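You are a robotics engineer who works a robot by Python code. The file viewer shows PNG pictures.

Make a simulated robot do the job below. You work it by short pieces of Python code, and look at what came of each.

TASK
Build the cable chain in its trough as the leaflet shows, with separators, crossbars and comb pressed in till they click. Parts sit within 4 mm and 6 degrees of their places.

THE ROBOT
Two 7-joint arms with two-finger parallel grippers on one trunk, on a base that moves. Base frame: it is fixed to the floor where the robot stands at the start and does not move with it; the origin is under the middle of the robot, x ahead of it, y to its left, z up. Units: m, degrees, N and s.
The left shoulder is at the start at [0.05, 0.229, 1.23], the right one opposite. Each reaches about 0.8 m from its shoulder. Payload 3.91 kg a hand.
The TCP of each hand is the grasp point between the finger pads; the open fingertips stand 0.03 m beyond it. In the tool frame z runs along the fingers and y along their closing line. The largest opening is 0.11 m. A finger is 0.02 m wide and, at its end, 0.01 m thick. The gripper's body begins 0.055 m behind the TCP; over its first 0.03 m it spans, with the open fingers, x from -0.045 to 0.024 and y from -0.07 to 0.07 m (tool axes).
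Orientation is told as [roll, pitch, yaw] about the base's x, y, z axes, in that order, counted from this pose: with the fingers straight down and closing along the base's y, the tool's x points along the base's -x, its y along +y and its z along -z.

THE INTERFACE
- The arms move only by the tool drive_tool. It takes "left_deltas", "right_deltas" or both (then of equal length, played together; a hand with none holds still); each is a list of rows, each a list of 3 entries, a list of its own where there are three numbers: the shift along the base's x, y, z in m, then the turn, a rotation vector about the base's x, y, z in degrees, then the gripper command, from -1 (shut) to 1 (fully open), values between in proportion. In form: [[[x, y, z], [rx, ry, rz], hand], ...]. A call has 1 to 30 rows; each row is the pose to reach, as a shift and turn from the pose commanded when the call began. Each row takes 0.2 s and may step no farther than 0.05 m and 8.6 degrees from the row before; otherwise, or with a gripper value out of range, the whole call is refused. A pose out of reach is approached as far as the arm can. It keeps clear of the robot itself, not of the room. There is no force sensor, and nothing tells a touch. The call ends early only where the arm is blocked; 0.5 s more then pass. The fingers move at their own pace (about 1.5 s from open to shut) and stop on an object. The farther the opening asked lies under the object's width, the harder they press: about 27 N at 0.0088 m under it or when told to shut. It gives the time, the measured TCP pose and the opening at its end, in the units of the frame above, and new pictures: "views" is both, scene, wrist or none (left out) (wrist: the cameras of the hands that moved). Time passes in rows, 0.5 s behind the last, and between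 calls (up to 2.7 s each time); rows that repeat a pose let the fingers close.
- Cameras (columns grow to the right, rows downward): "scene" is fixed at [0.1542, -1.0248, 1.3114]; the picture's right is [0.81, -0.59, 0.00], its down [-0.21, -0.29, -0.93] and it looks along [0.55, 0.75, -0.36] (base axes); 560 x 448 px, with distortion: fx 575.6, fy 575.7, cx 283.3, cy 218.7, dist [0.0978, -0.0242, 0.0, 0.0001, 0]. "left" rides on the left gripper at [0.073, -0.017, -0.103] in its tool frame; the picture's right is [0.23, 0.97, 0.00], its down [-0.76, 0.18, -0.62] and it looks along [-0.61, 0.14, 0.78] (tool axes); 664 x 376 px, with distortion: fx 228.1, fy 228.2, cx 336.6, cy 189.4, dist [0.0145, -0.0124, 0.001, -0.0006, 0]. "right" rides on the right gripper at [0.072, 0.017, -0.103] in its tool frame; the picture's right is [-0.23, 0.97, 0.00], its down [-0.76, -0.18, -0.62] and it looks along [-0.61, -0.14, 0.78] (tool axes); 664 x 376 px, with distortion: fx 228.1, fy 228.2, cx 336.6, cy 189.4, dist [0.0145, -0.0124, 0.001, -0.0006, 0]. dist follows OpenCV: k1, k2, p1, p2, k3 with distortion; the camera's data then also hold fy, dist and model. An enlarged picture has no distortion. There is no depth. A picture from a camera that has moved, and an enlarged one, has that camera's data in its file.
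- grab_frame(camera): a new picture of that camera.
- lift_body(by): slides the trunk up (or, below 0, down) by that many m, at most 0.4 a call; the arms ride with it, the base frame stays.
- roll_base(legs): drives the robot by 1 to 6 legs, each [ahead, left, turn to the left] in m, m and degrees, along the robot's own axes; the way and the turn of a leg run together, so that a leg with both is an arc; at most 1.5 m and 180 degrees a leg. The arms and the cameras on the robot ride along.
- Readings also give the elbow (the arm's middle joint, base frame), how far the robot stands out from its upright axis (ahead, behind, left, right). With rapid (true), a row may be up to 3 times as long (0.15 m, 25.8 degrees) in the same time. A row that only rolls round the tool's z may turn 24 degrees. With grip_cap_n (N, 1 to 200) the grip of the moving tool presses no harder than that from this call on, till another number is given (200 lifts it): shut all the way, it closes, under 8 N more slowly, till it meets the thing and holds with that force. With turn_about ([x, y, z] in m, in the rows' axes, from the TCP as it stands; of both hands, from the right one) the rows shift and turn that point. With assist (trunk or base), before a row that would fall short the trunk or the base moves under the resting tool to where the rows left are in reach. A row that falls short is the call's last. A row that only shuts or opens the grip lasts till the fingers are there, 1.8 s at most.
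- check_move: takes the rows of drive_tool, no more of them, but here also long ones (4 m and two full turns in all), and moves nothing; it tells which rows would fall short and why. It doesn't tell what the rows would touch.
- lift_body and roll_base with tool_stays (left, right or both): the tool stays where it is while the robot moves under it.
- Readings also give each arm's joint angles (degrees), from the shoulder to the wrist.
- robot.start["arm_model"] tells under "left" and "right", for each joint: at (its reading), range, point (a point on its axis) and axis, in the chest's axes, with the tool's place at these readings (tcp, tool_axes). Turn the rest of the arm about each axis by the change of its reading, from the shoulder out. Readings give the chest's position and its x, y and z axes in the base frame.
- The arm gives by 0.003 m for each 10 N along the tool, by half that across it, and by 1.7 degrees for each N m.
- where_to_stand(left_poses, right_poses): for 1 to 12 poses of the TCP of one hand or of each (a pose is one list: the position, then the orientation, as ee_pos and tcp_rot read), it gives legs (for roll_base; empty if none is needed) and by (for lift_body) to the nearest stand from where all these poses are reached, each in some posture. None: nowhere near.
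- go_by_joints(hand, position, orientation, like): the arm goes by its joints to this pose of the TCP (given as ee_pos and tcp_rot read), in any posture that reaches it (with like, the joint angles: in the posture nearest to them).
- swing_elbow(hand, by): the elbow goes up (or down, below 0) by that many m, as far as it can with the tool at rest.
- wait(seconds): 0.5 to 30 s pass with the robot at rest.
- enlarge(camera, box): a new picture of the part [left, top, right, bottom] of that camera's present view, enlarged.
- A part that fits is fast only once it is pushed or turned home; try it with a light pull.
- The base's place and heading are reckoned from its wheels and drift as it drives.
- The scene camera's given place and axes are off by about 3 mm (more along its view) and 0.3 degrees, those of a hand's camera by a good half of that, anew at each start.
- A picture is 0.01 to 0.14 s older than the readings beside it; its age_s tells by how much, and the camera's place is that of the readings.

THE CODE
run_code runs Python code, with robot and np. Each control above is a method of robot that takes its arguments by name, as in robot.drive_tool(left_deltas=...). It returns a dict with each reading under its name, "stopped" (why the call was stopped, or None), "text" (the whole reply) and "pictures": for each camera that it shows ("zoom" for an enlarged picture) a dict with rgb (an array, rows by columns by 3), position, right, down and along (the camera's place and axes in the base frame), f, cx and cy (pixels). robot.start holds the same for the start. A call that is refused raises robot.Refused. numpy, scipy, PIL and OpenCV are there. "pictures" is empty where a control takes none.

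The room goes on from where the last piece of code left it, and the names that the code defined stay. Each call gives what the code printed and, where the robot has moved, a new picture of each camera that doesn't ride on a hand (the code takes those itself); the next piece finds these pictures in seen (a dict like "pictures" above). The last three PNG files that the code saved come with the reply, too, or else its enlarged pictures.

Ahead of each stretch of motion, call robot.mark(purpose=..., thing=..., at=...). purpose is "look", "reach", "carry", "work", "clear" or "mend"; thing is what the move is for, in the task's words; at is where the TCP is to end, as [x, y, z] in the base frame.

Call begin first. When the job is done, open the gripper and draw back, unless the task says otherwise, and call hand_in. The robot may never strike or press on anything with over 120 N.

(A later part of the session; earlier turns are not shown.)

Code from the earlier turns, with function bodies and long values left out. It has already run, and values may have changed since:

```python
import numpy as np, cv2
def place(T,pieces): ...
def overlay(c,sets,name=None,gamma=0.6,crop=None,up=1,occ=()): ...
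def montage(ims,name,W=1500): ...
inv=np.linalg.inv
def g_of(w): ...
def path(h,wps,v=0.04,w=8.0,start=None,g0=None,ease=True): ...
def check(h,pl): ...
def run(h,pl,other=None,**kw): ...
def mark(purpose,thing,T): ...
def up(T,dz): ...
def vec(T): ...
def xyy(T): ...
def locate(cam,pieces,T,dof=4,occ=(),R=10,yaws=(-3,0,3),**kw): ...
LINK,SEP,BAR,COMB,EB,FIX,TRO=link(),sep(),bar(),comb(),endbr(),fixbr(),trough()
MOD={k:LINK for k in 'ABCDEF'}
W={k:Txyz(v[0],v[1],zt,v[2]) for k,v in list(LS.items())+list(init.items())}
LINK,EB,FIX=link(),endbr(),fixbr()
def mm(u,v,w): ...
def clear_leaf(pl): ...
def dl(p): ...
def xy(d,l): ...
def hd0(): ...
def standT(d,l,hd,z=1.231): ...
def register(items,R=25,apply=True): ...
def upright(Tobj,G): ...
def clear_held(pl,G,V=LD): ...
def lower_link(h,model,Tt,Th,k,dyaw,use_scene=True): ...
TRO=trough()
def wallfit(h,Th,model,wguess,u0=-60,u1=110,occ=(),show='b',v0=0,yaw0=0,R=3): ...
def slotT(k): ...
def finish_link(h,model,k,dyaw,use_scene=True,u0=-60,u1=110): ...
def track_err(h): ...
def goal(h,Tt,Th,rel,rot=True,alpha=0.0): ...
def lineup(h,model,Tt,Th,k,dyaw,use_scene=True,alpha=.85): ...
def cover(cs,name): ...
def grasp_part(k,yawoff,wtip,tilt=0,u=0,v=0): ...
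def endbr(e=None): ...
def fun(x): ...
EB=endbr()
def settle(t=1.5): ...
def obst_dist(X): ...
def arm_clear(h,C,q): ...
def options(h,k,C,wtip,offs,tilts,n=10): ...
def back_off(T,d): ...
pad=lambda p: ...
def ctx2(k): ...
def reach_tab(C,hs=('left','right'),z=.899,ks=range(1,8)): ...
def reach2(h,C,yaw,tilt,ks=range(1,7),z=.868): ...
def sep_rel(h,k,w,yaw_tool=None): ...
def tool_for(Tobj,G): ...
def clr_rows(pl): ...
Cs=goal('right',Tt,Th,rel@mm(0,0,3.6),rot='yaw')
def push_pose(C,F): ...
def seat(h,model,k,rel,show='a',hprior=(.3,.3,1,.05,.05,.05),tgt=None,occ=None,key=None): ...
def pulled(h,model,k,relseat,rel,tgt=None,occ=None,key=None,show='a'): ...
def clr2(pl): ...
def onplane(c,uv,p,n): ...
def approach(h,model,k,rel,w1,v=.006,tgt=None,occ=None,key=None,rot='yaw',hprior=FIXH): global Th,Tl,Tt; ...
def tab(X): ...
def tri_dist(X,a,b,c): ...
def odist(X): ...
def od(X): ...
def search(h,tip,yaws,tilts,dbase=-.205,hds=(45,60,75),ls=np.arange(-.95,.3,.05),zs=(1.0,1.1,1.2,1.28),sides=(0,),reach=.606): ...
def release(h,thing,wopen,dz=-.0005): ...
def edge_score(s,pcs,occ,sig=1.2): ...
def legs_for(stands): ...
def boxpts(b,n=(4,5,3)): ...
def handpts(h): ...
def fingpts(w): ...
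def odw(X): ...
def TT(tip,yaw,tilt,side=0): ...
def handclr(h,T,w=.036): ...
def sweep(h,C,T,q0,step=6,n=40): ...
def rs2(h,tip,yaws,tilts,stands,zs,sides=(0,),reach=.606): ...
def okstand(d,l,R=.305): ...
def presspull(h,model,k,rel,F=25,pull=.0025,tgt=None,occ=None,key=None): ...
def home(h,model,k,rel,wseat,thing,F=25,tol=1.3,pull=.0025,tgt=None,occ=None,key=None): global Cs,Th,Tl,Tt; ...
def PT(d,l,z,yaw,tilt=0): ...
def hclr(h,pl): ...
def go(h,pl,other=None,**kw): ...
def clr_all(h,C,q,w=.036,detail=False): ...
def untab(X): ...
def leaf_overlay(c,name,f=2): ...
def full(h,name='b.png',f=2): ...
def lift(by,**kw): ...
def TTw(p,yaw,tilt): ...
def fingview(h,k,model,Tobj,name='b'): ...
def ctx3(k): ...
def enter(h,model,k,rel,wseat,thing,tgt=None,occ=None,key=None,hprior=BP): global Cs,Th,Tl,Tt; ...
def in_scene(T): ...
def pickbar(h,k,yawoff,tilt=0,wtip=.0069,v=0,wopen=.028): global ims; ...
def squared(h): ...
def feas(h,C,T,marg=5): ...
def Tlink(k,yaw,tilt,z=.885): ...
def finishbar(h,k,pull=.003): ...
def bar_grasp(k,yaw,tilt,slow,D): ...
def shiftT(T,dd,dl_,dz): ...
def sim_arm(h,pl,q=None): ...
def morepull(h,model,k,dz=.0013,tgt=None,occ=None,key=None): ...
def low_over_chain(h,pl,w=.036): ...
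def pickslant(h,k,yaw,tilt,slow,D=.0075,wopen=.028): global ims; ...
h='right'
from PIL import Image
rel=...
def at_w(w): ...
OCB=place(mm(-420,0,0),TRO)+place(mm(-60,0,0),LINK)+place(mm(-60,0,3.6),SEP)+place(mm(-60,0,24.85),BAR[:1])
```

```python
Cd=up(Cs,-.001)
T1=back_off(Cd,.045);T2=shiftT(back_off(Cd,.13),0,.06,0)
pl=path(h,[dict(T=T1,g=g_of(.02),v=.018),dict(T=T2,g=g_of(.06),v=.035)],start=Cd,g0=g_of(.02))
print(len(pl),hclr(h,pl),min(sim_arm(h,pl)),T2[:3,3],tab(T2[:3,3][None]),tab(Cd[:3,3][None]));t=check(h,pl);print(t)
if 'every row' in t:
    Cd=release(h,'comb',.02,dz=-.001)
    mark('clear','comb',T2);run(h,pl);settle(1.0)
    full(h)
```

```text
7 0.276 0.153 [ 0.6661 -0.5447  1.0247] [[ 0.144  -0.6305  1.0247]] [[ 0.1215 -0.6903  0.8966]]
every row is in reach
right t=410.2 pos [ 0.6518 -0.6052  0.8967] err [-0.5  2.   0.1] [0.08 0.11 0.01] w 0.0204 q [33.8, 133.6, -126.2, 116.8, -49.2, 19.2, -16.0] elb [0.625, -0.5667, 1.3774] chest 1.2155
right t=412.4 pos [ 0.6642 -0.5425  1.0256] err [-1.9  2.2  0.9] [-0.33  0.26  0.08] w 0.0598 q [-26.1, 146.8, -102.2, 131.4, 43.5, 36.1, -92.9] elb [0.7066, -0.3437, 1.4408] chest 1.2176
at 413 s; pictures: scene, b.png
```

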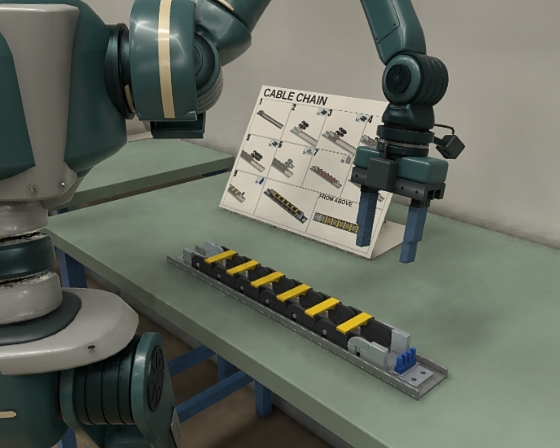

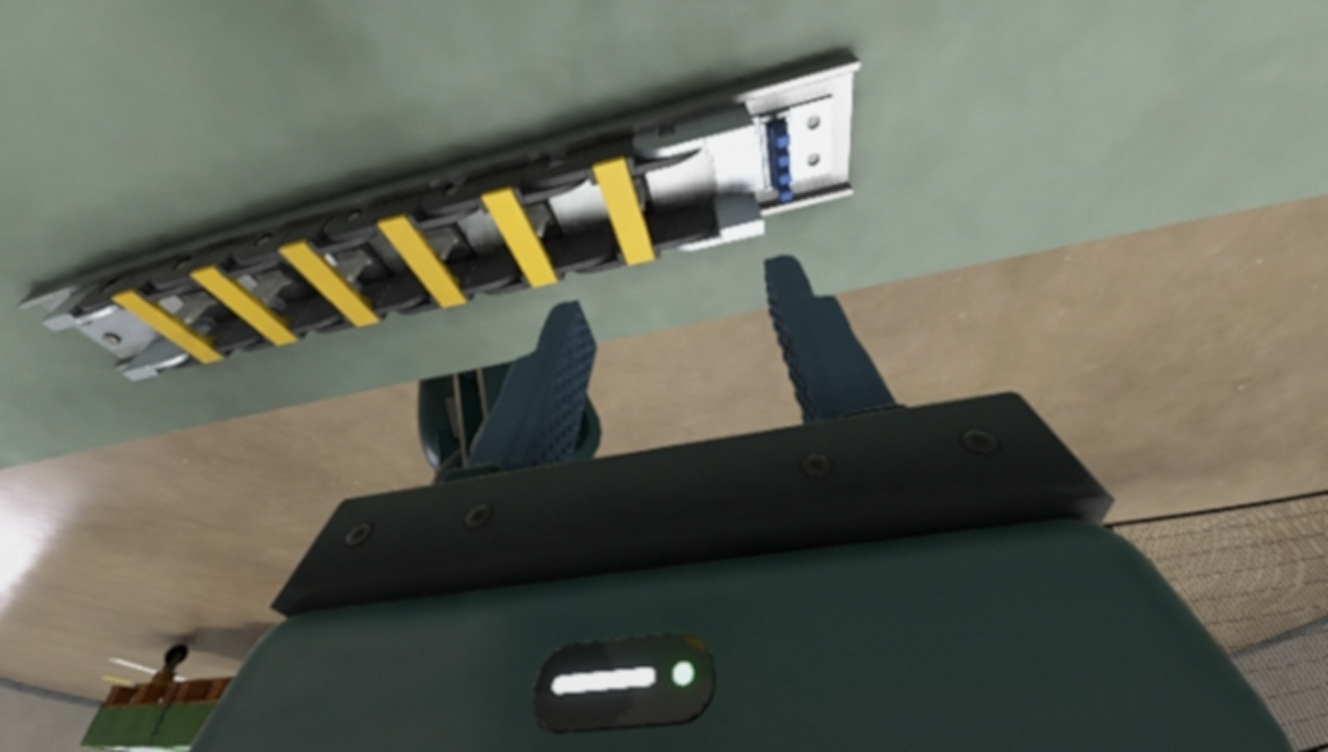

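```python
def zz(cam,box): return robot.enlarge(camera=cam,box=box)['pictures']['zoom']['rgb']
a1=zz('scene',[160,232,310,340]);a2=zz('scene',[300,295,455,405]);a3=zz('scene',[215,165,365,250])
Image.fromarray(a1).save('a.png');Image.fromarray(a2).save('b.png');Image.fromarray(a3).save('c.png')
print(a1.shape)
```

```text
(445, 560, 3)
at 413 s; pictures: a.png, b.png, c.png
```

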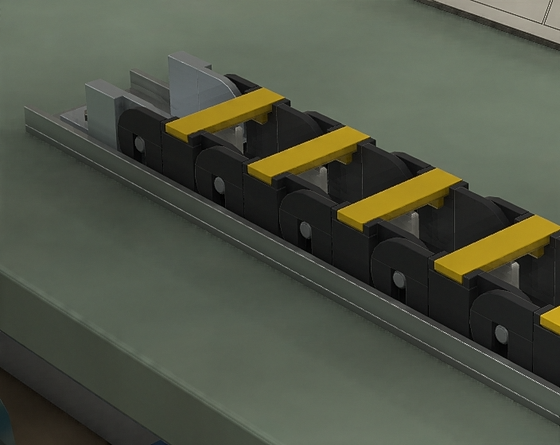

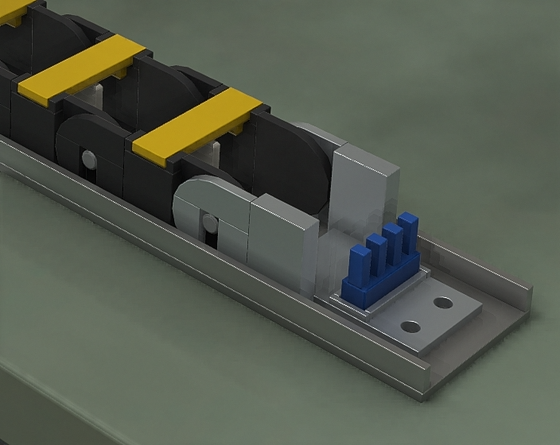

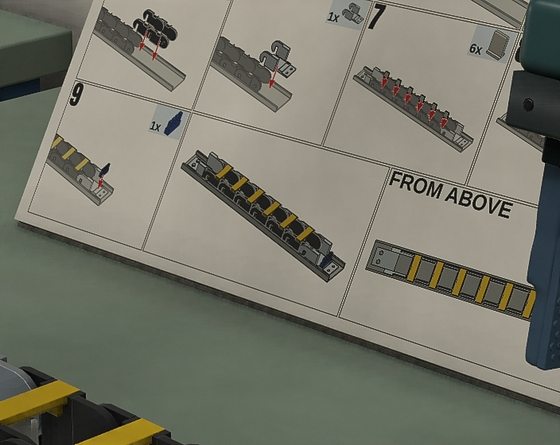

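```python
a1=zz('scene',[224,188,268,223]);a2=zz('scene',[285,203,315,227])
Image.fromarray(np.hstack([a1,a2[:a1.shape[0]]]) if a2.shape[0]>=a1.shape[0] else np.hstack([a1[:a2.shape[0]],a2])).save('a.png')
print(list(W.keys()),list(MOD.keys()))
```

```text
(cam, pieces, T, dof=4, occ=(), R=10, yaws=(-3, 0, 3), **kw)
['s1', 's3', 's4', 's5', 'b1', 'b2', 'b3', 'b4', 'cb', 'tr', 's2', 'L1', 'L2', 'L3', 'L4', 'b6', 'L5', 'b5', 'L6', 'EB', 's6', 'B1'] ['A', 'B', 'C', 'D', 'E', 'F', 's1', 's2', 's3', 's4', 's5', 's6', 'b1', 'b2', 'b3', 'b4', 'b5', 'b6', 'cb', 'eb', 'tr', 'L1', 'L2', 'L3', 'L4', 'L5', 'L6', 'L7', 'EB', 'B1']
at 413 s; pictures: a.png
```

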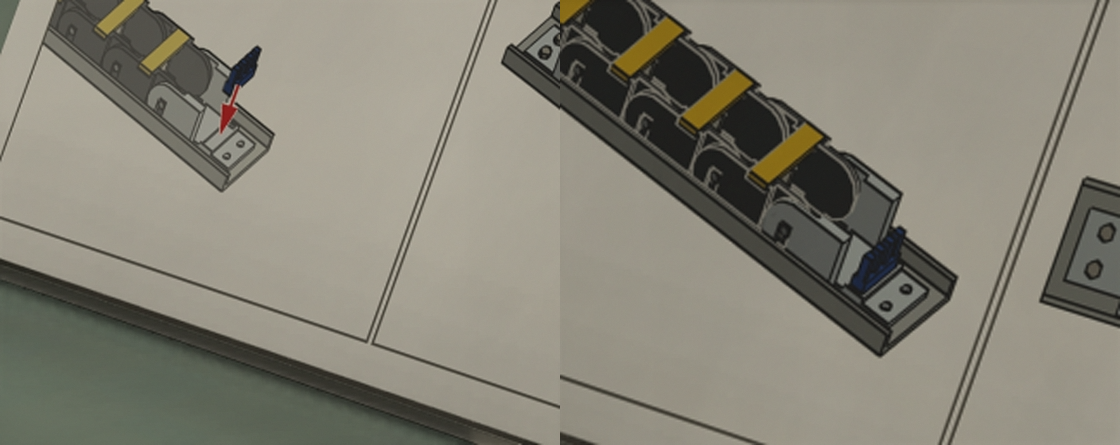

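```python
ims=[]
allp=lambda ks:[p for k in ks for p in place(slotT(k),LINK+place(mm(0,0,24.85),BAR[:1]))]
Ttr,info,c=locate('scene',TRO+FIX,W['tr'],3,occ=allp(range(1,7))+place(slotT(7),EB),R=8,yaws=(0,),Rs=(2,1.2,.8,.5,.35),step=.002)
print('trough',xyy(Ttr),xyy(W['tr']),info)
for k in range(1,8):
    M=(LINK+place(mm(0,0,24.85),BAR[:1])) if k<7 else EB+place(mm(26.17,0,3.6),COMB)
    T0=Ttr@mm(60*k,0,0)
    occ=place(Ttr,TRO)+[p for j in (k-1,k+1) if 0<=j<=7 for p in place(Ttr@mm(60*j,0,0),FIX if j==0 else EB if j==7 else LINK+place(mm(0,0,24.85),BAR[:1]))]
    T,info,c=locate('scene',M,T0,3,occ=occ,R=4,yaws=(0,),Rs=(1.5,1,.6,.4),step=.0012)
    print(k,vec(inv(T0)@T).round(2),info)
    ims.append(overlay(c,[place(T,M)],crop=15,occ=c['occ']))
montage(ims[:4],'a');montage(ims[4:],'b')
```

```text
trough [  0.5813  -0.1663   0.8514 -81.5297] [  0.5817  -0.1656   0.8514 -81.5826] [(1183, 1207, 0.216)]
1 [-1.08  1.49  0.    0.    0.   -0.09] [(453, 461, 0.085)]
2 [-1.17  1.77  0.    0.    0.   -0.11] [(448, 463, 0.083)]
3 [-0.61  1.69  0.    0.    0.   -0.36] [(451, 466, 0.084)]
4 [ 0.14  1.1   0.    0.    0.   -0.61] [(462, 471, 0.096)]
5 [ 0.19  0.67  0.    0.    0.   -0.62] [(460, 470, 0.094)]
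6 [ 0.1   0.72  0.    0.    0.   -0.48] [(481, 485, 0.079)]
7 [ 0.4   0.62  0.    0.    0.   -0.26] [(703, 749, 0.119)]
at 413 s; pictures: none, as the robot has not moved
```

Request:
hand_in()

```text
Handed in.
```

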